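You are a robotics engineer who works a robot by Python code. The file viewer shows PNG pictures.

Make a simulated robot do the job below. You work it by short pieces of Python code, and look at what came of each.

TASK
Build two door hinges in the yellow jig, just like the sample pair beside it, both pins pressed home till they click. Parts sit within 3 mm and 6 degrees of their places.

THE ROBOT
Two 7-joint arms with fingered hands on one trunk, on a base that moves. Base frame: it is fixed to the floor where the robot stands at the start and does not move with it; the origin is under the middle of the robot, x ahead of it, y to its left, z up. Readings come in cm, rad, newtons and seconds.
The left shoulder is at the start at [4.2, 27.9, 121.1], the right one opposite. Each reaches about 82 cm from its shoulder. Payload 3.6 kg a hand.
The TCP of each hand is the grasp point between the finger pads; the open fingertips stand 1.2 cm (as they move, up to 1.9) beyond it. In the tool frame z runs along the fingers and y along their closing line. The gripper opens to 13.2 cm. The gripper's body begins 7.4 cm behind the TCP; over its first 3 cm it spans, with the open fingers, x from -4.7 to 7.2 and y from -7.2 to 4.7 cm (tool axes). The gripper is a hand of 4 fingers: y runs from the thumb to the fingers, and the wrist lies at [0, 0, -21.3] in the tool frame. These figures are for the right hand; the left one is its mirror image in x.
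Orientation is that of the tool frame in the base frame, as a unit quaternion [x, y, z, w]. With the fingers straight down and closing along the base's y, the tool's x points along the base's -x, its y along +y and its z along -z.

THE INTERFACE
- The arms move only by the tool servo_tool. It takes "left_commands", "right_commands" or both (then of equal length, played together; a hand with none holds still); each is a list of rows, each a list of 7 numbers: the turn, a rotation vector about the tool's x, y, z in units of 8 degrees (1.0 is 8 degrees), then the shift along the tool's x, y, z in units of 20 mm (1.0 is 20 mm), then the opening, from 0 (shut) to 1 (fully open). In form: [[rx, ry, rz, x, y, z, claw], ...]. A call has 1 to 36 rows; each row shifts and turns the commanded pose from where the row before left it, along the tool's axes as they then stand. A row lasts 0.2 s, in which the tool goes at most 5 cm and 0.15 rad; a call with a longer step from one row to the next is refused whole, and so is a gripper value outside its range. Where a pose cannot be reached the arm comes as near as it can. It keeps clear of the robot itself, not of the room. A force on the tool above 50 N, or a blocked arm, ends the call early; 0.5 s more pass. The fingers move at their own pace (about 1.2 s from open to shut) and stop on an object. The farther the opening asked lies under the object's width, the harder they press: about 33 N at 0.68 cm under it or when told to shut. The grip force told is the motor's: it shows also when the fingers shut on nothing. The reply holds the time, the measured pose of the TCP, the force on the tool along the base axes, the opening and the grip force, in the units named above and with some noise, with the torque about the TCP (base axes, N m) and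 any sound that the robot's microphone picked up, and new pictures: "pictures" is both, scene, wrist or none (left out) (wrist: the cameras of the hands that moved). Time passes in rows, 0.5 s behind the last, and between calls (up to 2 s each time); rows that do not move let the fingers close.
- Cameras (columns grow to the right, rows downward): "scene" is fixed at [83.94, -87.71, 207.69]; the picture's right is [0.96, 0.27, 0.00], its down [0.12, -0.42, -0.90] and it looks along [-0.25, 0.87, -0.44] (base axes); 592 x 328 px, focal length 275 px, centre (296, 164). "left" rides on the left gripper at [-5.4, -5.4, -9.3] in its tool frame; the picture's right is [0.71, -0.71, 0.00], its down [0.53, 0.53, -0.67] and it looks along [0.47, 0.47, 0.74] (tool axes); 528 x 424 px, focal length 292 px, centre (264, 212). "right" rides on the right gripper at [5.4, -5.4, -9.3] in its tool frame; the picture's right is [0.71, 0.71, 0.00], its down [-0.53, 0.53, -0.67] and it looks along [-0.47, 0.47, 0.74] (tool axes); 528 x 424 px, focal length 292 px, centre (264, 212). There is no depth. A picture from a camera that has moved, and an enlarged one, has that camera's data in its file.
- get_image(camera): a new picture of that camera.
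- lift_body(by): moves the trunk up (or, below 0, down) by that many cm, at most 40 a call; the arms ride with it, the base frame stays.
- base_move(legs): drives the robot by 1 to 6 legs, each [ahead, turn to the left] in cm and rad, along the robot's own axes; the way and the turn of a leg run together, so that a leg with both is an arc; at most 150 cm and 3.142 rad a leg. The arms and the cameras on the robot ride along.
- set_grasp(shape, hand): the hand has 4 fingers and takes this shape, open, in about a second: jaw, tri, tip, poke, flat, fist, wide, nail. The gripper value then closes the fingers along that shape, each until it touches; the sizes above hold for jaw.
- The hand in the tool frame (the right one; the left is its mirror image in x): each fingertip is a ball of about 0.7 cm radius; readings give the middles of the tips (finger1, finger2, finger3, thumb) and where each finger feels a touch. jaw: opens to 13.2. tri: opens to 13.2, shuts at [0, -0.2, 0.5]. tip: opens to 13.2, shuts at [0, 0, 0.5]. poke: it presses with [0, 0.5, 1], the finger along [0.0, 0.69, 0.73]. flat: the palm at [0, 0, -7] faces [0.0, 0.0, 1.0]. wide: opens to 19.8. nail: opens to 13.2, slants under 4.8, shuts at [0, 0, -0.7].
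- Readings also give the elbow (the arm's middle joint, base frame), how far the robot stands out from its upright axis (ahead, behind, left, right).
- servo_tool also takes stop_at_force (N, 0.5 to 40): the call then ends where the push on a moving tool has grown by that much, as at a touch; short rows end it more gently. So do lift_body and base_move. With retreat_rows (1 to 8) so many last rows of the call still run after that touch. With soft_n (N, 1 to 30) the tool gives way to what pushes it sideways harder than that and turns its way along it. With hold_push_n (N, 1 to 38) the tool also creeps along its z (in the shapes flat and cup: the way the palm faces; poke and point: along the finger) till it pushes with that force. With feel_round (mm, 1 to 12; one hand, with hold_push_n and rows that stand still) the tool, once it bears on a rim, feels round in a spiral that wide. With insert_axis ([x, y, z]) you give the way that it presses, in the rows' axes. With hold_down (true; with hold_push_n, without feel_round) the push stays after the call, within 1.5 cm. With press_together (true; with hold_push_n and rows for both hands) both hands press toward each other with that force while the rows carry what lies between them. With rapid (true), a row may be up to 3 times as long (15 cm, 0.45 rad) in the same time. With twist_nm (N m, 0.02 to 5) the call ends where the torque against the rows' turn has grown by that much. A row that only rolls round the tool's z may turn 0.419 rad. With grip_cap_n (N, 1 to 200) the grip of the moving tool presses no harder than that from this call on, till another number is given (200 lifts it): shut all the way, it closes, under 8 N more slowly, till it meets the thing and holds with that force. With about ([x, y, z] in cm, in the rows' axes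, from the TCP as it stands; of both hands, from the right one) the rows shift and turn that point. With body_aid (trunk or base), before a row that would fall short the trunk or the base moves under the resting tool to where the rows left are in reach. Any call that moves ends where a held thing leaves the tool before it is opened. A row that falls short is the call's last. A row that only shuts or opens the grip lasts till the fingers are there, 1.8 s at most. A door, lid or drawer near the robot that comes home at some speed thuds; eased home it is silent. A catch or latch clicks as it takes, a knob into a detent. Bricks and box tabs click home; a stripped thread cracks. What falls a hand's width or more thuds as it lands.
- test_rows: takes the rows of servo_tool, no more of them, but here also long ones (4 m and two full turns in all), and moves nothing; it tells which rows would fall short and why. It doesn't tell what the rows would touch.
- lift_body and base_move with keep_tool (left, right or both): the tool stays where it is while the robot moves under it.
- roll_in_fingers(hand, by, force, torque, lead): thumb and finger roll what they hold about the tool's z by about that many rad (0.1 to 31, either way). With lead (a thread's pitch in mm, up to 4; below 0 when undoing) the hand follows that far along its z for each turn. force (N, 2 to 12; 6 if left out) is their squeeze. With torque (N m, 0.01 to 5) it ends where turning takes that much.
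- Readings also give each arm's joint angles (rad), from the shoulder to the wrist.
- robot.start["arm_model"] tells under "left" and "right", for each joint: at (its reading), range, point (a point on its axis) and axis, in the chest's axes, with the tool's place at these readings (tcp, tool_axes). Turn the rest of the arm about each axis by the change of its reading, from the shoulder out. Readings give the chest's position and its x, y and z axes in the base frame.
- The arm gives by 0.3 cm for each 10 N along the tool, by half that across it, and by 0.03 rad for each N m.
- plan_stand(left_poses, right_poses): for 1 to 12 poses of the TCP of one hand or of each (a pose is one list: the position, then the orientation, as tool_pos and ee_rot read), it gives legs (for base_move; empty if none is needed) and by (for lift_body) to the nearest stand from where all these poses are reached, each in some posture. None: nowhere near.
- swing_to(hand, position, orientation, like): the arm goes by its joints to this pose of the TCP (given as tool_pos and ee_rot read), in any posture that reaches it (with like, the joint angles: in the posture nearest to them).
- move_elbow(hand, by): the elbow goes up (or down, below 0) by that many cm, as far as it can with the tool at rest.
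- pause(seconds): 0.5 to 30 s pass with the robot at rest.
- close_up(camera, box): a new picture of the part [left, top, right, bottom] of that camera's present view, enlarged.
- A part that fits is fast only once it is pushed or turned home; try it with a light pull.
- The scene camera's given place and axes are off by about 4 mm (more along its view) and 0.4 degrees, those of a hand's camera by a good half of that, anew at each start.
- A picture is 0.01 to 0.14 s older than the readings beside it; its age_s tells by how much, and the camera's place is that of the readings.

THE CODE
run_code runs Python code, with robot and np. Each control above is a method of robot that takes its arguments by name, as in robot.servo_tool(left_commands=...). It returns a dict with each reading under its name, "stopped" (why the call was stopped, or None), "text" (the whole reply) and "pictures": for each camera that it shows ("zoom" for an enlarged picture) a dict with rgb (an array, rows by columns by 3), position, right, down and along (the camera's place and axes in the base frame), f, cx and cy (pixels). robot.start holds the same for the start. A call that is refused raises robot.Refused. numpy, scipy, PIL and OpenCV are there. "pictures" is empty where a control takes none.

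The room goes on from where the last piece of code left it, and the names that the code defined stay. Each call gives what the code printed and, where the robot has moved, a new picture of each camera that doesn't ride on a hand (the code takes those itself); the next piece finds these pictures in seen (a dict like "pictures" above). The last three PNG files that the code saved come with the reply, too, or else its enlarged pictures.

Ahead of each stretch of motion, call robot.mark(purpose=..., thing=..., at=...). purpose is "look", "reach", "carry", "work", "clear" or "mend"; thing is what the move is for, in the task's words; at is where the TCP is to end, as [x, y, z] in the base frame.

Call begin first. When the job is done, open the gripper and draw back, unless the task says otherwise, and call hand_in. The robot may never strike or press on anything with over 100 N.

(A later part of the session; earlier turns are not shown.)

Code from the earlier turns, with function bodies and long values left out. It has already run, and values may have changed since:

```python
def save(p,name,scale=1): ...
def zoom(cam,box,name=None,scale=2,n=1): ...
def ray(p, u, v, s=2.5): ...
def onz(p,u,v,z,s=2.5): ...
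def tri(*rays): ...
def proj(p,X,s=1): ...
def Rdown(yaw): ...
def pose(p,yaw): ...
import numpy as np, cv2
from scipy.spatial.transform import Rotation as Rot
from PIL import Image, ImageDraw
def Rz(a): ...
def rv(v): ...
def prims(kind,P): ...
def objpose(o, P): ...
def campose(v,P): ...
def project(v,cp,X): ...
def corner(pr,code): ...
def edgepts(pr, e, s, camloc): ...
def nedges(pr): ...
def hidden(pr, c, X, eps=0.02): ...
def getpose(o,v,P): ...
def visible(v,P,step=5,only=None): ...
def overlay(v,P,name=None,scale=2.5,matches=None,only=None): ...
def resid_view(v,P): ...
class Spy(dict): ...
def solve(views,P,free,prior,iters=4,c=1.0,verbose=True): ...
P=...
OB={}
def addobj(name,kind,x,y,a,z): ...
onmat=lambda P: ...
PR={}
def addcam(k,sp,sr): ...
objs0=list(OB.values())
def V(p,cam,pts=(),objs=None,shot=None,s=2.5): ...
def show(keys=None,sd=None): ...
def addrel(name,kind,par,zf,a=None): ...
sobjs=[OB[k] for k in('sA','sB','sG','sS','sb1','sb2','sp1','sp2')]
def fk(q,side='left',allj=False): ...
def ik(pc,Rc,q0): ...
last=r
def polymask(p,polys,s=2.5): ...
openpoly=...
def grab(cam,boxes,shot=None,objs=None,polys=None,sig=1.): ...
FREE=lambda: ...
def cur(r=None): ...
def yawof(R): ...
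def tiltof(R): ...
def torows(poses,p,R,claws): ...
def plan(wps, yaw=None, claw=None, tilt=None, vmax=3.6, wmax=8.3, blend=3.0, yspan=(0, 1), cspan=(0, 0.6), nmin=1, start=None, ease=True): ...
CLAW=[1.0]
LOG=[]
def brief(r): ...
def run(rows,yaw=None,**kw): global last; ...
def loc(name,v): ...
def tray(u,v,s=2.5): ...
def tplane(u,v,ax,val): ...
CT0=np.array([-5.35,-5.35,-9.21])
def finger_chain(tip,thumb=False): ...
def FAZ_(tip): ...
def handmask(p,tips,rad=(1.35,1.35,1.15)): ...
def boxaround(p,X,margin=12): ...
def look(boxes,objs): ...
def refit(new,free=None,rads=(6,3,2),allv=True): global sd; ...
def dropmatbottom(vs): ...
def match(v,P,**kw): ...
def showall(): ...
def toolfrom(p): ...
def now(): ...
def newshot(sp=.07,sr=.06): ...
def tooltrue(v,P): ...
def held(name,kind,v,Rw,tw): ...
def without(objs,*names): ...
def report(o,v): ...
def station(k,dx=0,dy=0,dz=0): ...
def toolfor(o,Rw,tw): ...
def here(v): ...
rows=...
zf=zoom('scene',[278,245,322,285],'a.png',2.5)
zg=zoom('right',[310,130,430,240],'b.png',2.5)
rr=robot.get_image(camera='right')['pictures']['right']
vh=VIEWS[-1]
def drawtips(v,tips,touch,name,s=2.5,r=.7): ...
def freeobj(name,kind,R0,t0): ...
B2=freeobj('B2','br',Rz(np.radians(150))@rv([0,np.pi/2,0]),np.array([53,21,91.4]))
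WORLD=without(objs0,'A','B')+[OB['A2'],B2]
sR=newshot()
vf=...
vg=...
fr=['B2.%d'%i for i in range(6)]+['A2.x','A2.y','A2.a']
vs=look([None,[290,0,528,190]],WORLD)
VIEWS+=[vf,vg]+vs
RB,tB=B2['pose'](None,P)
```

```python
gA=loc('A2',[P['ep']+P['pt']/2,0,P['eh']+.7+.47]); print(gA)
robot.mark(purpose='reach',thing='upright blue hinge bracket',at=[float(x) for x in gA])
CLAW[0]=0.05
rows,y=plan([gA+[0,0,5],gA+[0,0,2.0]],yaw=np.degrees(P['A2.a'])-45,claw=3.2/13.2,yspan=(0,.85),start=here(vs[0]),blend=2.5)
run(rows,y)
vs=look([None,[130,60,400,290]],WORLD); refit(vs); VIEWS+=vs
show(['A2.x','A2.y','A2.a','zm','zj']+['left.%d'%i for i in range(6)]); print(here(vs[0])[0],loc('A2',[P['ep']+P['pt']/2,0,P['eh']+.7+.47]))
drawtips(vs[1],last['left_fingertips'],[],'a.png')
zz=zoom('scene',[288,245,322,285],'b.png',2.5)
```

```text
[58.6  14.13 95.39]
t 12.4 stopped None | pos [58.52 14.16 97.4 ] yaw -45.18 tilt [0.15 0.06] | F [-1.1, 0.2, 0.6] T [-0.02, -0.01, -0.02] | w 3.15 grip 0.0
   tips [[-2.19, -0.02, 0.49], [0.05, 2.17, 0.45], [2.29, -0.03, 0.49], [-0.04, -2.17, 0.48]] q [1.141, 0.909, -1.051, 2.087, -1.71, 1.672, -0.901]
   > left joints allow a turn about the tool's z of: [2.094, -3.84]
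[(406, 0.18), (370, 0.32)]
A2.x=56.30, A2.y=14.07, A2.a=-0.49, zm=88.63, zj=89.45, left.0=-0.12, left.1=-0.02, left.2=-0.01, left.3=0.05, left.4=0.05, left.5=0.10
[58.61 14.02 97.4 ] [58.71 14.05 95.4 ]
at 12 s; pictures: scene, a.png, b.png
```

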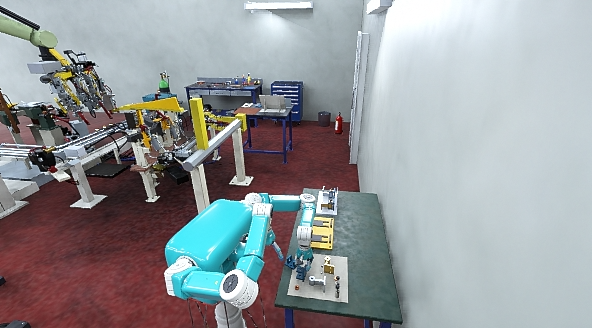

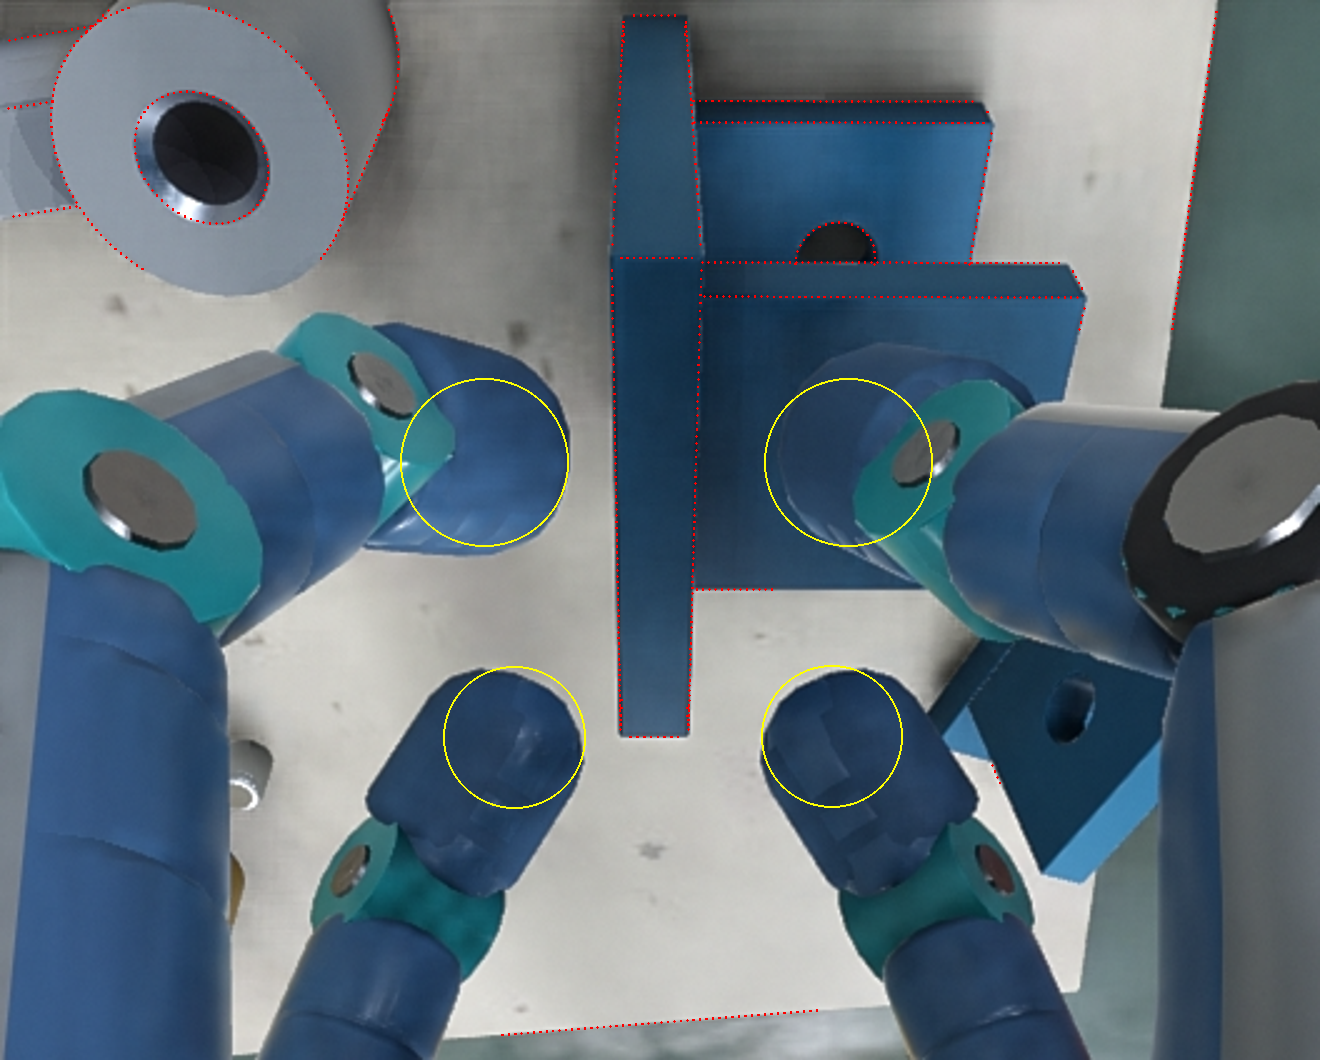

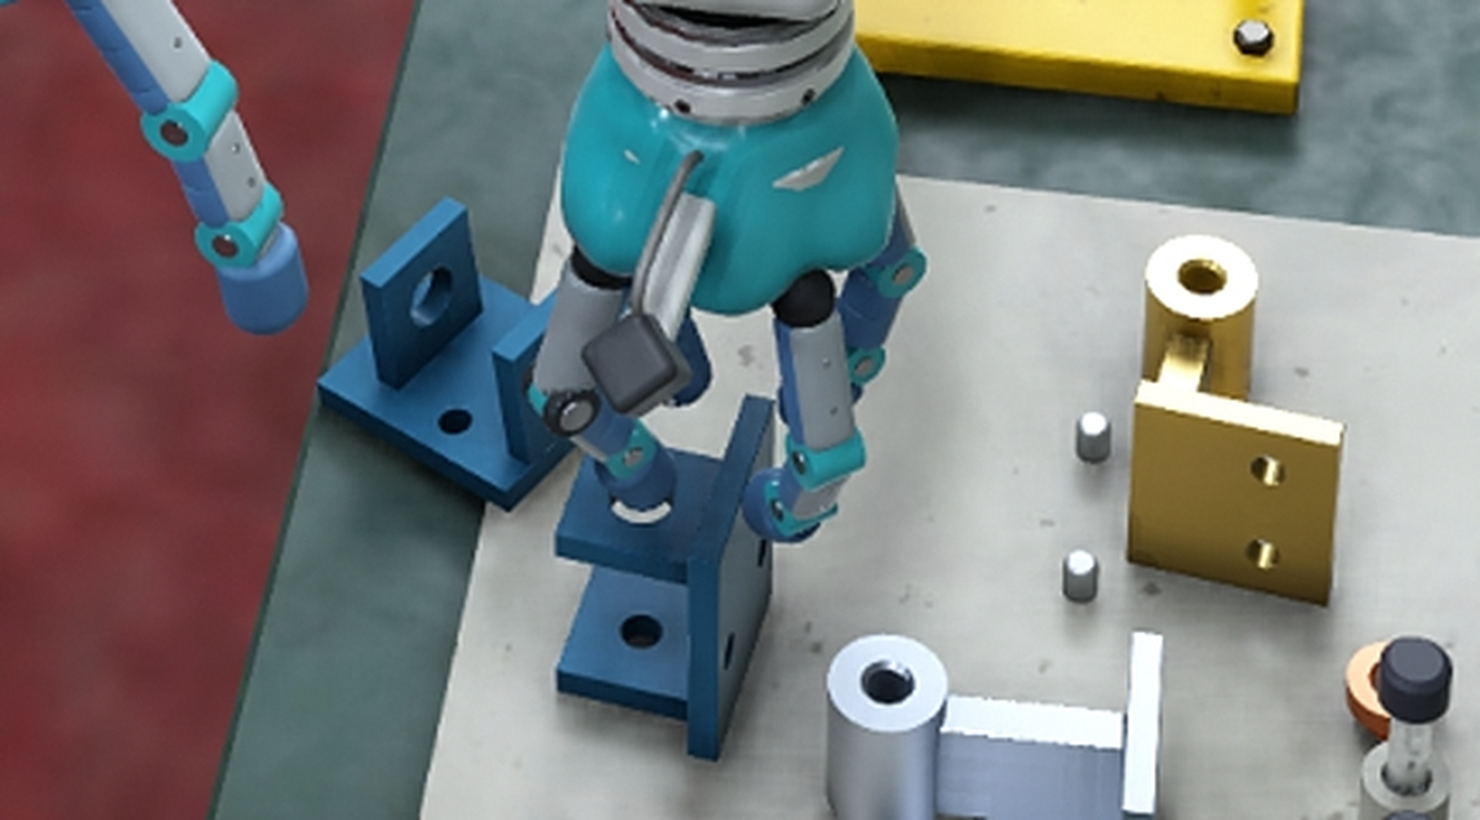

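```python
def zrows(d,n,claw=None): return [[0,0,0,0,0,d/n/2.,CLAW[0] if claw is None else claw]]*n
gA=loc('A2',[P['ep']+P['pt']/2,0,P['eh']+.7+.47])
rows,y=plan([gA+[0,0,.25]],yaw=np.degrees(P['A2.a'])-45,vmax=.6,start=here(vs[0]),ease=False)
run(rows+zrows(.6,7),y,stop_at_force=2.5)
vs=look([None,[130,60,400,290]],WORLD); refit(vs); VIEWS+=vs
print('tcp',here(vs[0])[0],'tip centre over ear top',here(vs[0])[0][2]-.47-P['zm']-P['eh'])
drawtips(vs[1],last['left_fingertips'],[],'a.png')
```

```text
t 14.6 stopped stopped in row 8 (left hand): the force on the tool changed by as much as was asked; the commanded pose now lies on the row's line, as far along as the tool got | pos [58.61 14.07 95.39] yaw -45.18 tilt [-0.3  -0.12] | F [0.8, 0.2, 2.3] T [0.01, 0.04, 0.0] | w 3.27 grip 0.0
   tips [[-2.19, -0.02, 0.49], [0.05, 2.17, 0.45], [2.2, 0.01, 0.5], [-0.07, -2.35, 0.55]] q [1.108, 0.901, -1.072, 2.077, -1.758, 1.639, -0.913]
   > left_touch: [-, -, [2.08, 0.03, 1.31], [0.18, -2.31, 1.31]]
   > left joints allow a turn about the tool's z of: [2.094, -4.014]
   > stopped in row 8 (left hand): the force on the tool changed by as much as was asked; the commanded pose now lies on the row's line, as far along as the tool got
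[(245, 0.64), (197, 0.69)]
tcp [58.68 14.16 95.57] tip centre over ear top 0.8278712451547596
at 15 s; pictures: scene, a.png
```

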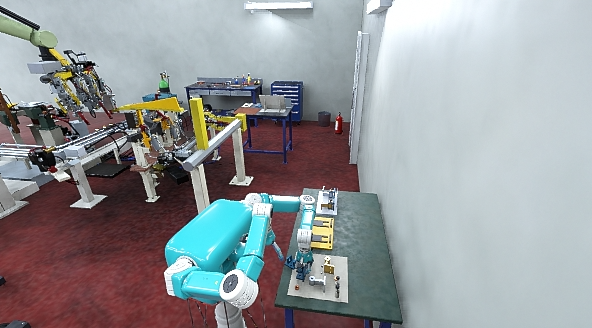

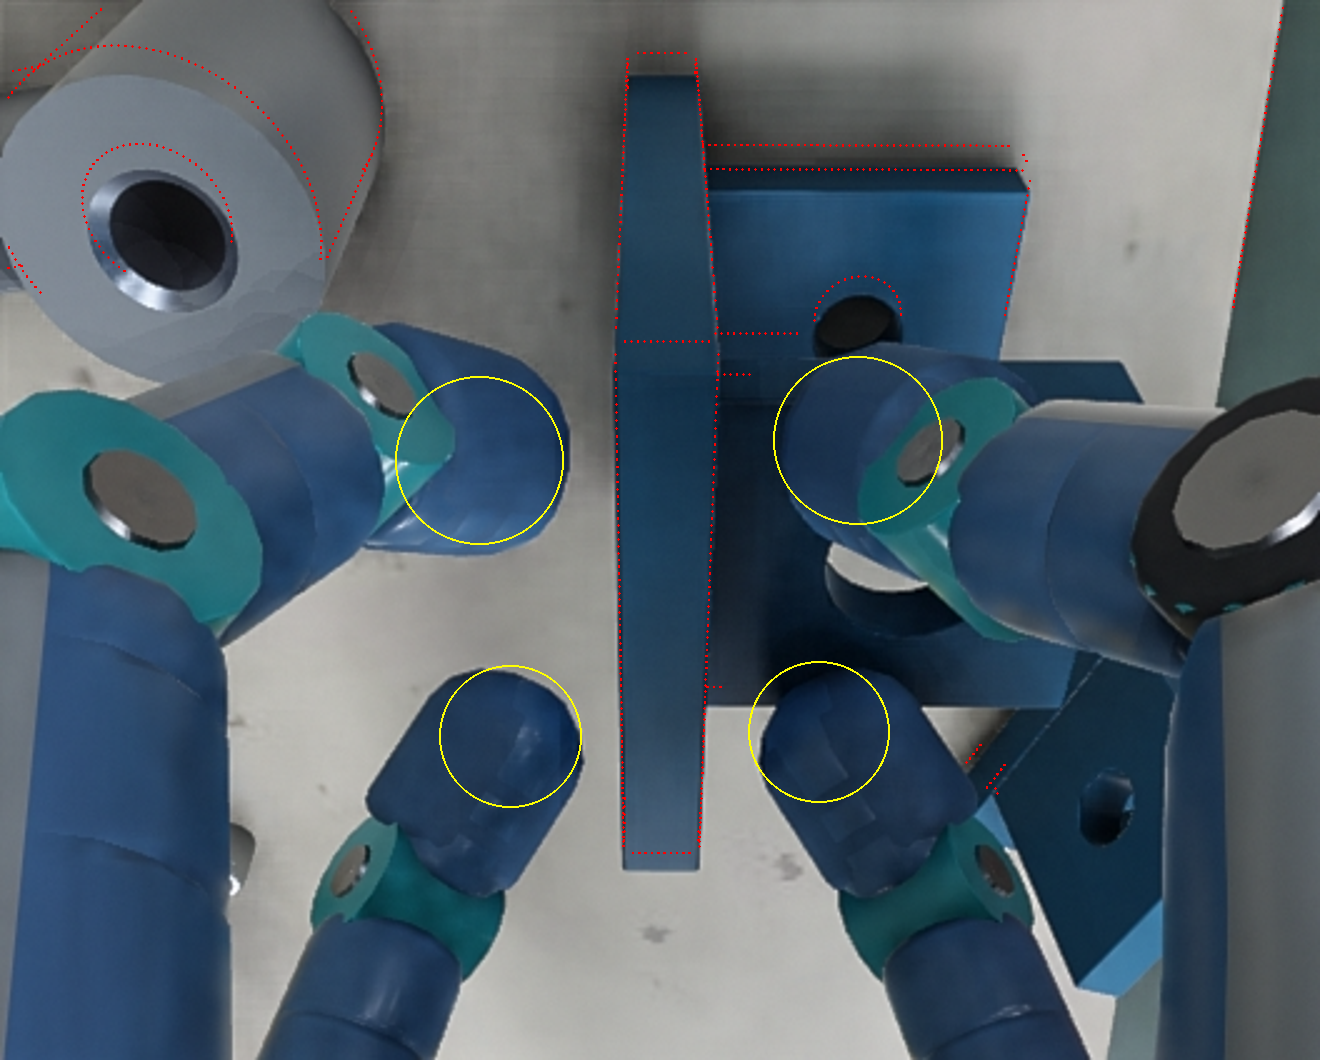

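```python
VIEWS=VIEWS[:-2]
def score(v,P,only=None):
    M=match(v,P,rad=1.5,step=6,only=only); return sum(len(E['s']) for E in M)
def align(vs,extra=(),tries=None,only=None):
    # multi-start on the shot's offset, using the first (widest) view
    sh=vs[0]['shot']; ks=[sh+'.%d'%i for i in range(6)]+list(extra); base={k:P[k] for k in ks}; best=None
    for d in tries or [(0,0),(.15,0),(-.15,0),(0,.15),(0,-.15)]:
        P.update(base); P[ks[0]]+=d[0]; P[ks[1]]+=d[1]
        for rad in(7,4,2):
            vs[0]['M']=match(vs[0],P,rad=rad,step=6,only=only); solve([vs[0]],P,ks,PR,iters=2,c=rad/3,verbose=False)
        sc=score(vs[0],P,only)
        if best is None or sc>best[0]: best=(sc,{k:P[k] for k in ks})
    P.update(best[1])
    for rad in(4,2):
        for v in vs: v['M']=match(v,P,rad=rad,step=6)
        solve(vs,P,ks,PR,iters=2,c=rad/4,verbose=False)
    print('shot',[round(P[k],2) for k in ks[:3]],[(len(r_),round(float(np.median(np.abs(r_))),2)) for r_ in[resid_view(v,P) for v in vs] if len(r_)])
solve(VIEWS,P,FREE(),PR,iters=2,c=.5,verbose=False)
for i in range(6): P[vs[0]['shot']+'.%d'%i]=0.
align(vs); VIEWS+=vs
solve(VIEWS,P,FREE(),PR,iters=2,c=.5,verbose=False)
print('tcp',here(vs[0])[0],'ear top in tool z',here(vs[0])[0][2]-P['zm']-P['eh'],'target',loc('A2',[P['ep']+P['pt']/2,0,0]))
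show(['zm','zj']+['left.%d'%i for i in range(6)])
overlay(vs[1],P,'a.png');
```

```text
shot [np.float64(0.01), np.float64(-0.27), np.float64(0.03)] [(330, 0.17), (286, 0.32)]
tcp [58.68 14.03 95.55] ear top in tool z 1.2713139441407453 target [58.78 14.08 88.68]
zm=88.68, zj=89.50, left.0=-0.17, left.1=-0.05, left.2=-0.04, left.3=0.07, left.4=0.03, left.5=0.10
at 15 s; pictures: a.png
```

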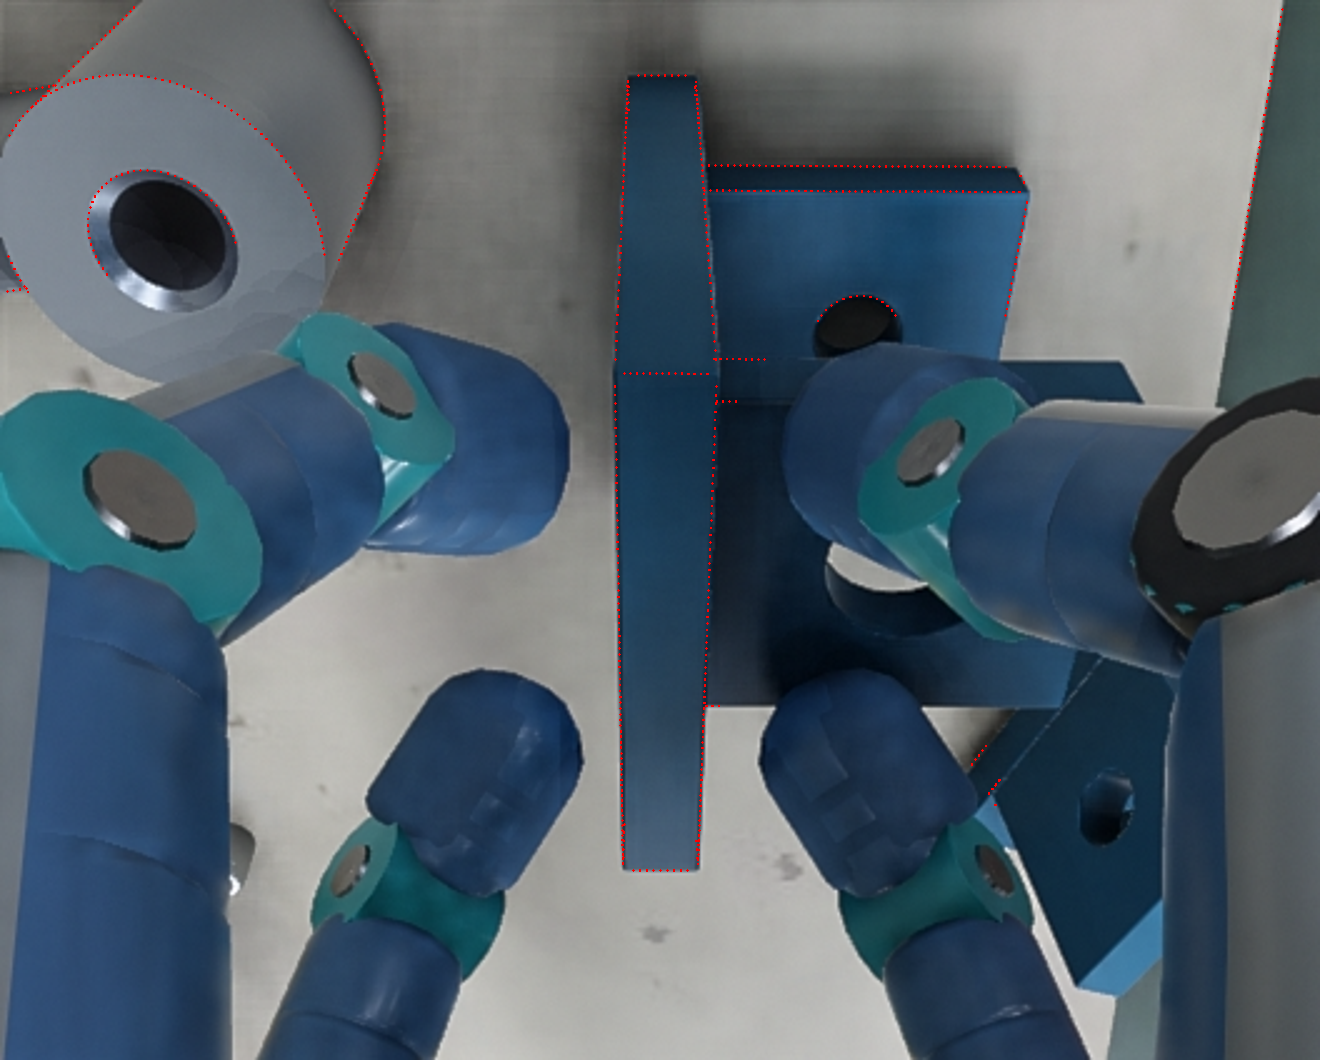

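```python
def shiftrow(dw,claw=None):
    R=cur()[1]; return [0,0,0]+[float(x) for x in R.inv().apply(dw)/2]+[CLAW[0] if claw is None else claw]
run([shiftrow([.08,.03,.07]),[0,0,0,0,0,0,0.]],grip_cap_n=15)
WORLD=without(WORLD,'A2')
vs=look([None,[130,60,400,290]],WORLD)
hA=held('hA','br',vs[0],*objpose(OB['A2'],P))
for v in vs: v['objs'].append(hA)
def hk(n): return [n+'.%d'%i for i in range(6)]
align(vs,hk('hA')); report(hA,vs[0])
drawtips(vs[1],last['left_fingertips'],[t for t in last['left_touch'] if t is not None and len(np.shape(t))],'a.png')
```

```text
t 16.0 stopped None | pos [58.74 14.13 95.52] yaw -45.18 tilt [-0.3  -0.12] | F [-1.0, 0.3, 0.1] T [0.0, 0.0, 0.01] | w 1.24 grip 14.9
   tips [[-1.22, -0.04, 0.51], [-0.07, 1.21, 0.51], [1.22, 0.01, 0.56], [-0.04, -1.18, 0.5]] q [1.108, 0.902, -1.072, 2.075, -1.756, 1.637, -0.916]
   > left_touch: [[-0.94, -0.29, 0.44], [0.3, 0.96, 0.58], [0.92, 0.28, 0.5], [-0.31, -0.98, 0.43]]
   > left joints allow a turn about the tool's z of: [2.094, -4.014]
shot [np.float64(-0.03), np.float64(-0.02), np.float64(-0.04)] [(365, 0.15), (318, 0.22)]
hA at [56.36 14.09 88.71] yaw -0.60 tilt [-0.08  0.34] | in tool [ 1.72 -1.71  6.89]
at 16 s; pictures: scene, a.png
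```

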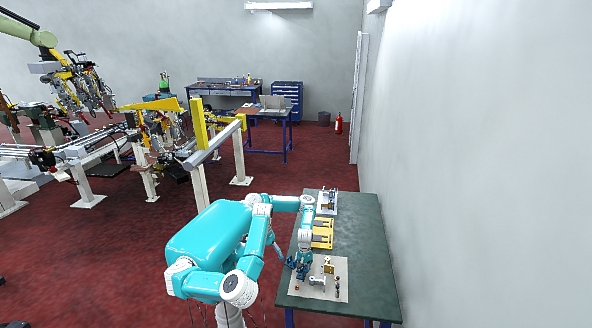

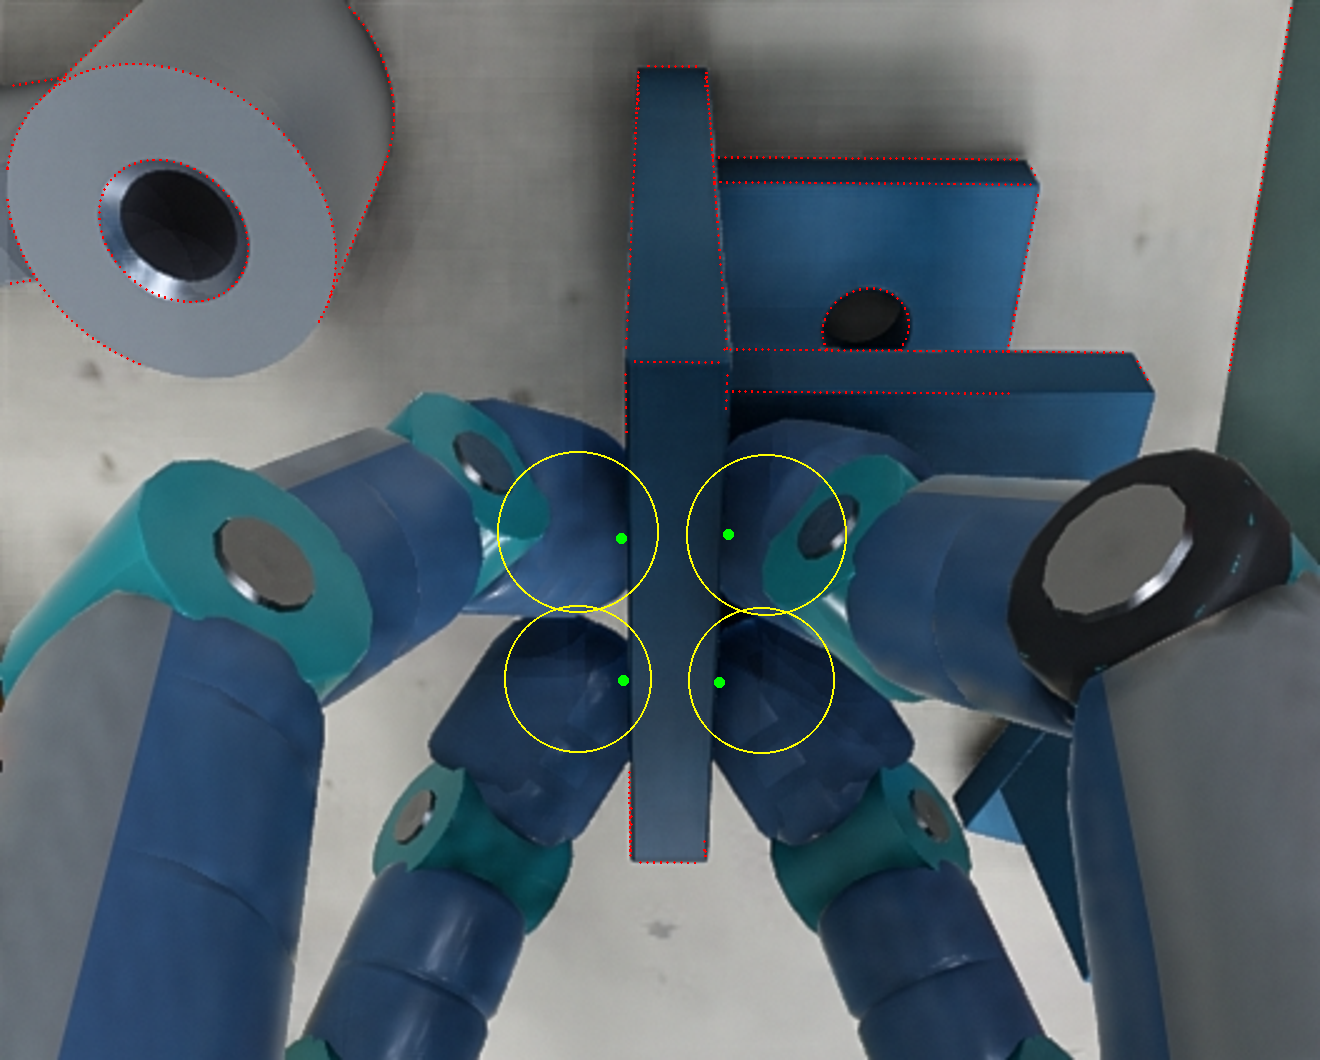

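```python
pt,Rt=toolfor(hA,*station(2))
robot.mark(purpose='carry',thing='upright blue hinge bracket',at=[float(x) for x in pt])
def relhand(o):
    R,t=o['inhand'](P); return t,np.degrees([P[o['name']+'.%d'%i] for i in(3,4,5)])
print(relhand(hA))
run(zrows(-.8,3)+zrows(0,2))
def lookheld(o,boxes=(None,[130,60,400,290]),tries=None,world=None):
    vs=look(boxes,(world or WORLD)+[o]); 
    for i in range(6): PR[o['name']+'.%d'%i]=(P[o['name']+'.%d'%i],.5 if i<3 else .15)
    align(vs,hk(o['name']),tries); report(o,vs[0]); print('in hand',*relhand(o)); return vs
vs=lookheld(hA)
overlay(vs[1],P,'a.png');
```

```text
(array([ 1.72, -1.71,  6.89]), array([0.24, 0.21, 0.1 ]))
t 17.1 stopped None | pos [58.71 14.1  96.19] yaw -45.18 tilt [-0.3  -0.12] | F [-0.9, -0.6, -3.5] T [0.01, 0.0, -0.01] | w 1.22 grip 15.5
   tips [[-1.07, -0.02, 0.46], [-0.01, 1.14, 0.54], [1.11, -0.03, 0.47], [-0.02, -1.06, 0.37]] q [1.122, 0.906, -1.061, 2.08, -1.737, 1.649, -0.909]
   > left_mean force: [-0.06, -0.58, -3.7]
   > left_touch: [[-0.86, -0.28, 0.6], [0.26, 0.89, 0.54], [0.77, 0.32, 0.49], [-0.29, -0.82, 0.37]]
   > left joints allow a turn about the tool's z of: [2.094, -4.014]
shot [np.float64(-0.03), np.float64(0.04), np.float64(-0.02)] [(392, 0.15), (342, 0.23)]
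hA at [56.43 14.04 89.53] yaw -0.15 tilt [-0.05 -0.36] | in tool [ 1.67 -1.67  6.86]
in hand [ 1.67 -1.67  6.86] [-0.26 -0.2  -0.34]
at 17 s; pictures: scene, a.png
```

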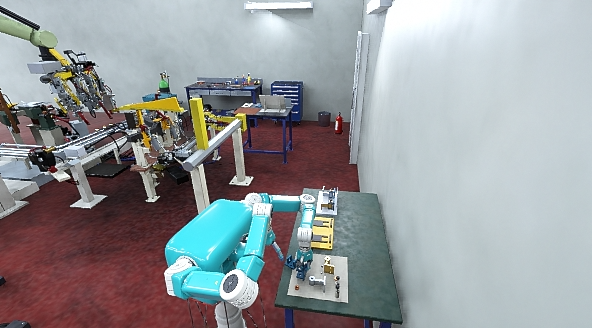

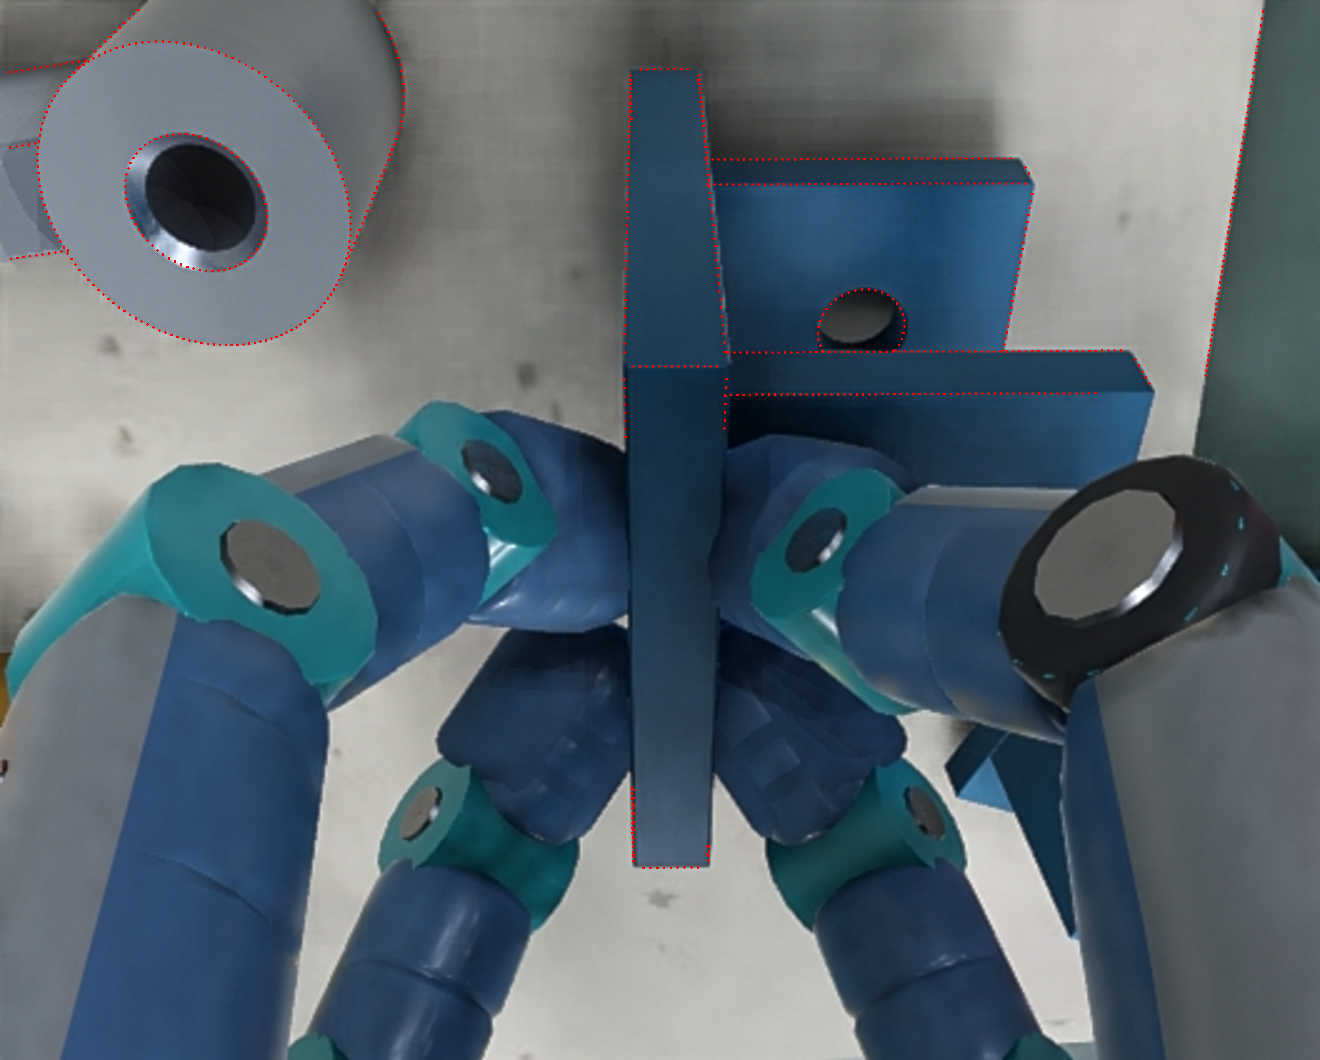

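```python
def chest(r=None):
    r=r or last; return np.array(r['chest axes']).T,np.array(r['chest position'])
def ikw(p,R,q0):
    Rc,tc=chest(); q,e=ik(Rc.T@(np.array(p)-tc),Rc.T@R,np.array(q0,float)); pts=fk(q,allj=True)[2]; return q,e,Rc@pts[3]+tc,Rc@pts[5]+tc
def eargrasp(k,tilt):
    # tool axes in the bracket's frame: z along +X (tilted down by tilt), fingers on the diagonals
    base=np.array([[0,0,1.],[0,1,0],[-1,0,0]])   # x=-Z, y=Y, z=X
    return rv([0,np.radians(tilt),0])@base@Rz(np.radians(45+90*k))
RB,tB=B2['pose'](None,P)
for k in range(4):
    G=eargrasp(k,12); cam=G@CT0; pl=np.array([.5,0,5.3])
    out=[]
    best=None
    for q7 in(-2,0,2):
        q0=np.array(last['left_joint angles']); q0[6]=q7; s=ikw(RB@pl+tB,RB@G,q0)
        if best is None or s[1]+.01*abs(s[0][6])<best[1]+.01*abs(best[0][6]): best=s
    print('k',k,'camera in bracket frame',cam,'pick yaw %.0f'%yawof(Rot.from_matrix(RB@G)),best[0],round(best[1],2),best[2])
    for st in(1,2):
        Rs,ts=station(st)
        for q7 in(-2,0,2):
            q0=np.array([.6,1.2,-.8,2.,-1,1.,q7]); s=ikw(Rs@pl+ts,Rs@G,q0)
            if s[1]<.05: print('    st',st,s[0],s[2],s[3])
```

```text
k 0 camera in bracket frame [-9.01 -7.57  1.91] pick yaw 110 [ 0.07  0.56 -0.36  2.51 -2.62  2.01  1.23] 3.57 [30.15 42.69 93.91]
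    st 1 [ 0.96  1.63 -2.01  2.19 -0.79 -1.26 -3.  ] [ 36.04  56.53 123.61] [43.6  42.89 99.22]
    st 1 [-0.33  0.26  0.39  2.17 -2.66  0.56 -2.43] [16.21 37.19 91.79] [43.6  42.89 99.22]
    st 1 [-0.42  0.58  0.2   2.16  0.02 -0.47  1.42] [14.91 45.55 96.54] [43.6  42.89 99.24]
    st 2 [ 0.13  1.8  -1.22  1.84 -1.14 -0.94 -2.55] [ 28.9   58.1  125.15] [41.77 57.81 99.22]
    st 2 [ 0.14  1.8  -1.23  1.84 -1.14 -0.95 -2.55] [ 28.93  58.1  125.16] [41.77 57.81 99.22]
    st 2 [-0.57  0.92  0.33  1.8   0.35 -0.07  1.46] [ 13.86  53.09 105.28] [41.77 57.81 99.24]
k 1 camera in bracket frame [-10.58  -0.    -5.49] pick yaw 20 [ 0.07  0.56 -0.36  2.51 -2.62  2.01 -0.34] 3.56 [30.18 42.7  93.92]
    st 1 [-0.45  0.78  0.08  2.16 -0.29 -0.5   0.3 ] [ 15.56  49.98 100.33] [43.6  42.9  99.22]
    st 1 [-0.2   0.01  0.59  2.17 -2.46  0.74  1.86] [19.61 29.82 89.66] [43.6  42.9  99.21]
    st 2 [-0.59  0.95  0.31  1.8  -0.19 -0.06  0.45] [ 13.97  53.59 106.08] [41.77 57.82 99.22]
    st 2 [-0.6   1.    0.28  1.8  -0.78 -0.09  1.08] [ 14.19  54.32 107.28] [41.77 57.82 99.21]
k 2 camera in bracket frame [-9.01  7.57  1.91] pick yaw -70 [ 0.07  0.56 -0.36  2.51  0.52 -2.01  1.23] 3.56 [30.18 42.68 93.91]
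    st 1 [-0.45  0.82  0.06  2.16 -0.34 -0.51 -1.18] [ 15.81  50.77 101.14] [43.6  42.91 99.23]
    st 1 [-0.15  1.52 -0.67  2.18 -0.76 -0.97 -0.18] [ 27.06  58.46 117.19] [43.6  42.91 99.22]
    st 1 [-0.24  0.07  0.54  2.17 -2.49  0.69  0.37] [18.68 31.45 89.96] [43.6  42.91 99.22]
    st 2 [-0.59  0.95  0.31  1.8  -0.19 -0.06 -1.13] [ 13.97  53.6  106.09] [41.77 57.83 99.23]
    st 2 [-0.6   0.99  0.28  1.8  -0.76 -0.09 -0.51] [ 14.18  54.28 107.23] [41.77 57.83 99.22]
    st 2 [-0.01  1.79 -1.06  1.83 -1.14 -0.93  0.58] [ 28.37  58.21 124.88] [41.77 57.84 99.22]
k 3 camera in bracket frame [-7.44  0.    9.32] pick yaw -160 [ 0.07  0.56 -0.36  2.51 -2.62  2.01  2.8 ] 3.58 [30.13 42.67 93.9 ]
    st 1 [-0.05  1.57 -0.8   2.18 -0.77 -1.02 -1.7 ] [ 28.35  58.42 118.32] [43.6  42.9  99.23]
    st 1 [-0.24  0.07  0.54  2.17 -2.49  0.69 -1.2 ] [18.67 31.48 89.97] [43.6  42.9  99.23]
    st 1 [-0.25  0.08  0.53  2.17 -2.5   0.68 -1.17] [18.41 31.98 90.08] [43.6  42.9  99.23]
    st 2 [-0.63  1.08  0.22  1.8  -1.12 -0.16 -1.66] [ 14.73  55.4  109.27] [41.77 57.82 99.23]
    st 2 [-0.64  1.12  0.19  1.8  -1.2  -0.21 -1.54] [ 15.15  55.98 110.46] [41.77 57.82 99.23]
at 17 s; pictures: none, as the robot has not moved
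```

```python
def ikh(p,R,q0,dz):
    Rc,tc=chest(); tc=tc+[0,0,dz]; q,e=ik(Rc.T@(np.array(p)-tc),Rc.T@R,np.array(q0,float)); pts=fk(q,allj=True)[2]; return q,round(e,2),Rc@pts[3]+tc
print(last['chest position'],last['trunk travel left (down, up)'])
for dz in(6,10,14,18):
    print('dz',dz)
    for k,tl in((1,10),(2,10),(0,10)):
        G=eargrasp(k,tl); q0=np.array(last['left_joint angles']); q0[6]=np.radians(yawof(Rot.from_matrix(RB@G)))
        print('  pick',k,*ikh(RB@pl+tB,RB@G,q0,dz),'| up',*ikh(RB@pl+tB+[2,0,4],RB@G,q0,dz))
    print('  pin',*ikh([76.9,7.5,96],Rdown(-38).as_matrix(),[1.5,.6,-1.5,1,-1.3,1.3,-1.3],dz),'bush2',*ikh([75.3,17.3,90.2],Rdown(-20).as_matrix(),[1.5,.6,-1.5,1,-1.3,1.3,-1.],dz))
```

```text
[19.35, -0.47, 120.5] [-48.1, 19.5]
dz 6
  pick 1 [ 0.    0.76 -0.57  2.51 -2.7   1.76 -0.18] 0.02 [ 28.14  47.47 102.85] | up [ 0.04  0.53 -0.35  2.51 -2.68  2.01 -0.39] 0.65 [28.98 42.05 99.32]
  pick 2 [-0.    0.75 -0.57  2.51 -2.7   1.76 -1.75] 0.02 [ 28.02  47.37 102.75] | up [ 0.04  0.53 -0.35  2.51 -2.68  2.01 -1.96] 0.66 [28.97 42.04 99.32]
  pick 0 [-0.    0.75 -0.57  2.51 -2.7   1.76  1.39] 0.02 [ 28.01  47.38 102.76] | up [ 0.04  0.53 -0.35  2.51 -2.68  2.01  1.18] 0.66 [28.95 42.04 99.31]
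  pin [ 1.47  0.47 -1.58  0.99 -1.44  1.27 -1.35] 0.0 [ 57.15  26.97 125.59] bush2 [ 1.3   0.69 -1.56  1.19 -1.56  1.17 -1.07] 0.0 [ 55.58  35.29 122.7 ]
dz 10
  pick 1 [ 0.52  1.11 -1.29  2.43 -2.68  1.36  0.38] 0.0 [ 39.57  51.67 117.65] | up [ 0.68  1.17 -1.3   2.49 -2.52  1.37  0.4 ] 0.0 [ 42.07  51.79 121.3 ]
  pick 2 [ 0.53  1.11 -1.31  2.43 -2.68  1.36 -1.18] 0.0 [ 39.8   51.64 117.85] | up [ 0.69  1.17 -1.31  2.49 -2.52  1.36 -1.16] 0.0 [ 42.22  51.76 121.48]
  pick 0 [ 0.39  1.08 -1.15  2.43 -2.68  1.41  1.85] 0.0 [ 37.31  51.77 115.67] | up [ 0.55  1.14 -1.15  2.48 -2.52  1.43  1.89] 0.0 [ 40.27  52.   119.13]
  pin [ 1.4   0.41 -1.57  0.91 -1.49  1.23 -1.38] 0.0 [ 56.76  26.03 126.73] bush2 [ 1.23  0.63 -1.55  1.09 -1.6   1.13 -1.11] 0.0 [ 55.27  34.11 123.91]
dz 14
  pick 1 [ 0.44  1.05 -1.3   2.31 -2.76  1.29  0.34] 0.0 [ 38.22  51.07 119.33] | up [ 0.58  1.11 -1.31  2.38 -2.62  1.32  0.37] 0.0 [ 40.84  51.37 122.58]
  pick 2 [ 0.46  1.06 -1.32  2.32 -2.76  1.29 -1.22] 0.0 [ 38.52  51.04 119.55] | up [ 0.6   1.12 -1.32  2.38 -2.62  1.31 -1.2 ] 0.0 [ 41.06  51.33 122.78]
  pick 0 [ 0.33  1.02 -1.17  2.31 -2.76  1.33  1.81] 0.0 [ 35.89  51.11 117.63] | up [ 0.47  1.09 -1.17  2.38 -2.63  1.37  1.85] 0.0 [ 38.85  51.52 120.64]
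  pin [ 1.32  0.34 -1.55  0.78 -1.53  1.19 -1.44] 0.0 [ 56.05  24.58 127.85] bush2 [ 1.16  0.55 -1.54  0.96 -1.62  1.08 -1.17] 0.0 [ 54.74  32.46 125.1 ]
dz 18
  pick 1 [ 0.38  0.99 -1.3   2.19 -2.83  1.22  0.3 ] 0.0 [ 36.99  50.24 121.2 ] | up [ 0.5   1.06 -1.31  2.27 -2.71  1.26  0.33] 0.0 [ 39.62  50.74 124.11]
  pick 2 [ 0.4   1.   -1.33  2.19 -2.83  1.21 -1.25] 0.0 [ 37.37  50.21 121.44] | up [ 0.52  1.06 -1.33  2.27 -2.71  1.25 -1.23] 0.0 [ 39.9   50.7  124.33]
  pick 0 [ 0.27  0.96 -1.18  2.18 -2.83  1.25  1.77] 0.0 [ 34.66  50.21 119.74] | up [ 0.4   1.03 -1.19  2.27 -2.71  1.3   1.81] 0.0 [ 37.54  50.83 122.41]
  pin [ 1.25  0.23 -1.53  0.59 -1.56  1.15 -1.54] 0.0 [ 54.81  22.15 128.93] bush2 [ 1.1   0.45 -1.52  0.77 -1.63  1.04 -1.27] 0.0 [ 53.9   30.03 126.25]
at 17 s; pictures: none, as the robot has not moved
```

```python
p0,R0=here(vs[0]); pt,Rt=toolfor(hA,*station(2)); print(p0,pt,yawof(Rt),np.degrees(tiltof(Rt)))
rows,y=plan([p0+[1,2,3.6],pt+[-.8,-5,3.6],pt+[-.1,0,2.7]],yaw=yawof(Rt),tilt=tiltof(Rt),start=(p0,R0),vmax=2.6,blend=[2.5,4])
run(rows,y)
vs=lookheld(hA,boxes=(None,[130,20,400,260]),world=WORLD+sobjs[:0])
overlay(vs[0],P,'a.png'); overlay(vs[1],P,'b.png')
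zz=zoom('scene',[310,195,345,235],'c.png',2.5)
```

```text
[58.78 14.07 96.39] [64.32 60.61 96.35] -38.05260243383685 [-0.28  0.25 -0.  ]
t 21.8 stopped None | pos [64.4  60.77 98.95] yaw -38.43 tilt [-0.03  0.62] | F [0.0, 0.5, -3.7] T [0.0, -0.02, 0.01] | w 1.21 grip 15.4
   tips [[-1.07, -0.02, 0.46], [-0.01, 1.14, 0.54], [1.11, -0.03, 0.47], [-0.02, -1.06, 0.37]] q [0.73, 1.623, -0.859, 1.274, -1.412, 1.445, -2.295]
   > left_touch: [[-0.93, -0.27, 0.65], [0.23, 0.84, 0.7], [0.82, 0.31, 0.48], [-0.31, -0.76, 0.4]]
   > left joints allow a turn about the tool's z of: [0.698, -5.236]
shot [np.float64(0.03), np.float64(0.08), np.float64(0.16)] [(455, 0.18), (457, 0.36)]
hA at [62.01 60.46 92.28] yaw 6.47 tilt [0.45 0.2 ] | in tool [ 1.65 -1.66  6.83]
in hand [ 1.65 -1.66  6.83] [-0.56 -0.2  -0.23]
at 22 s; pictures: scene, a.png, b.png, c.png
```

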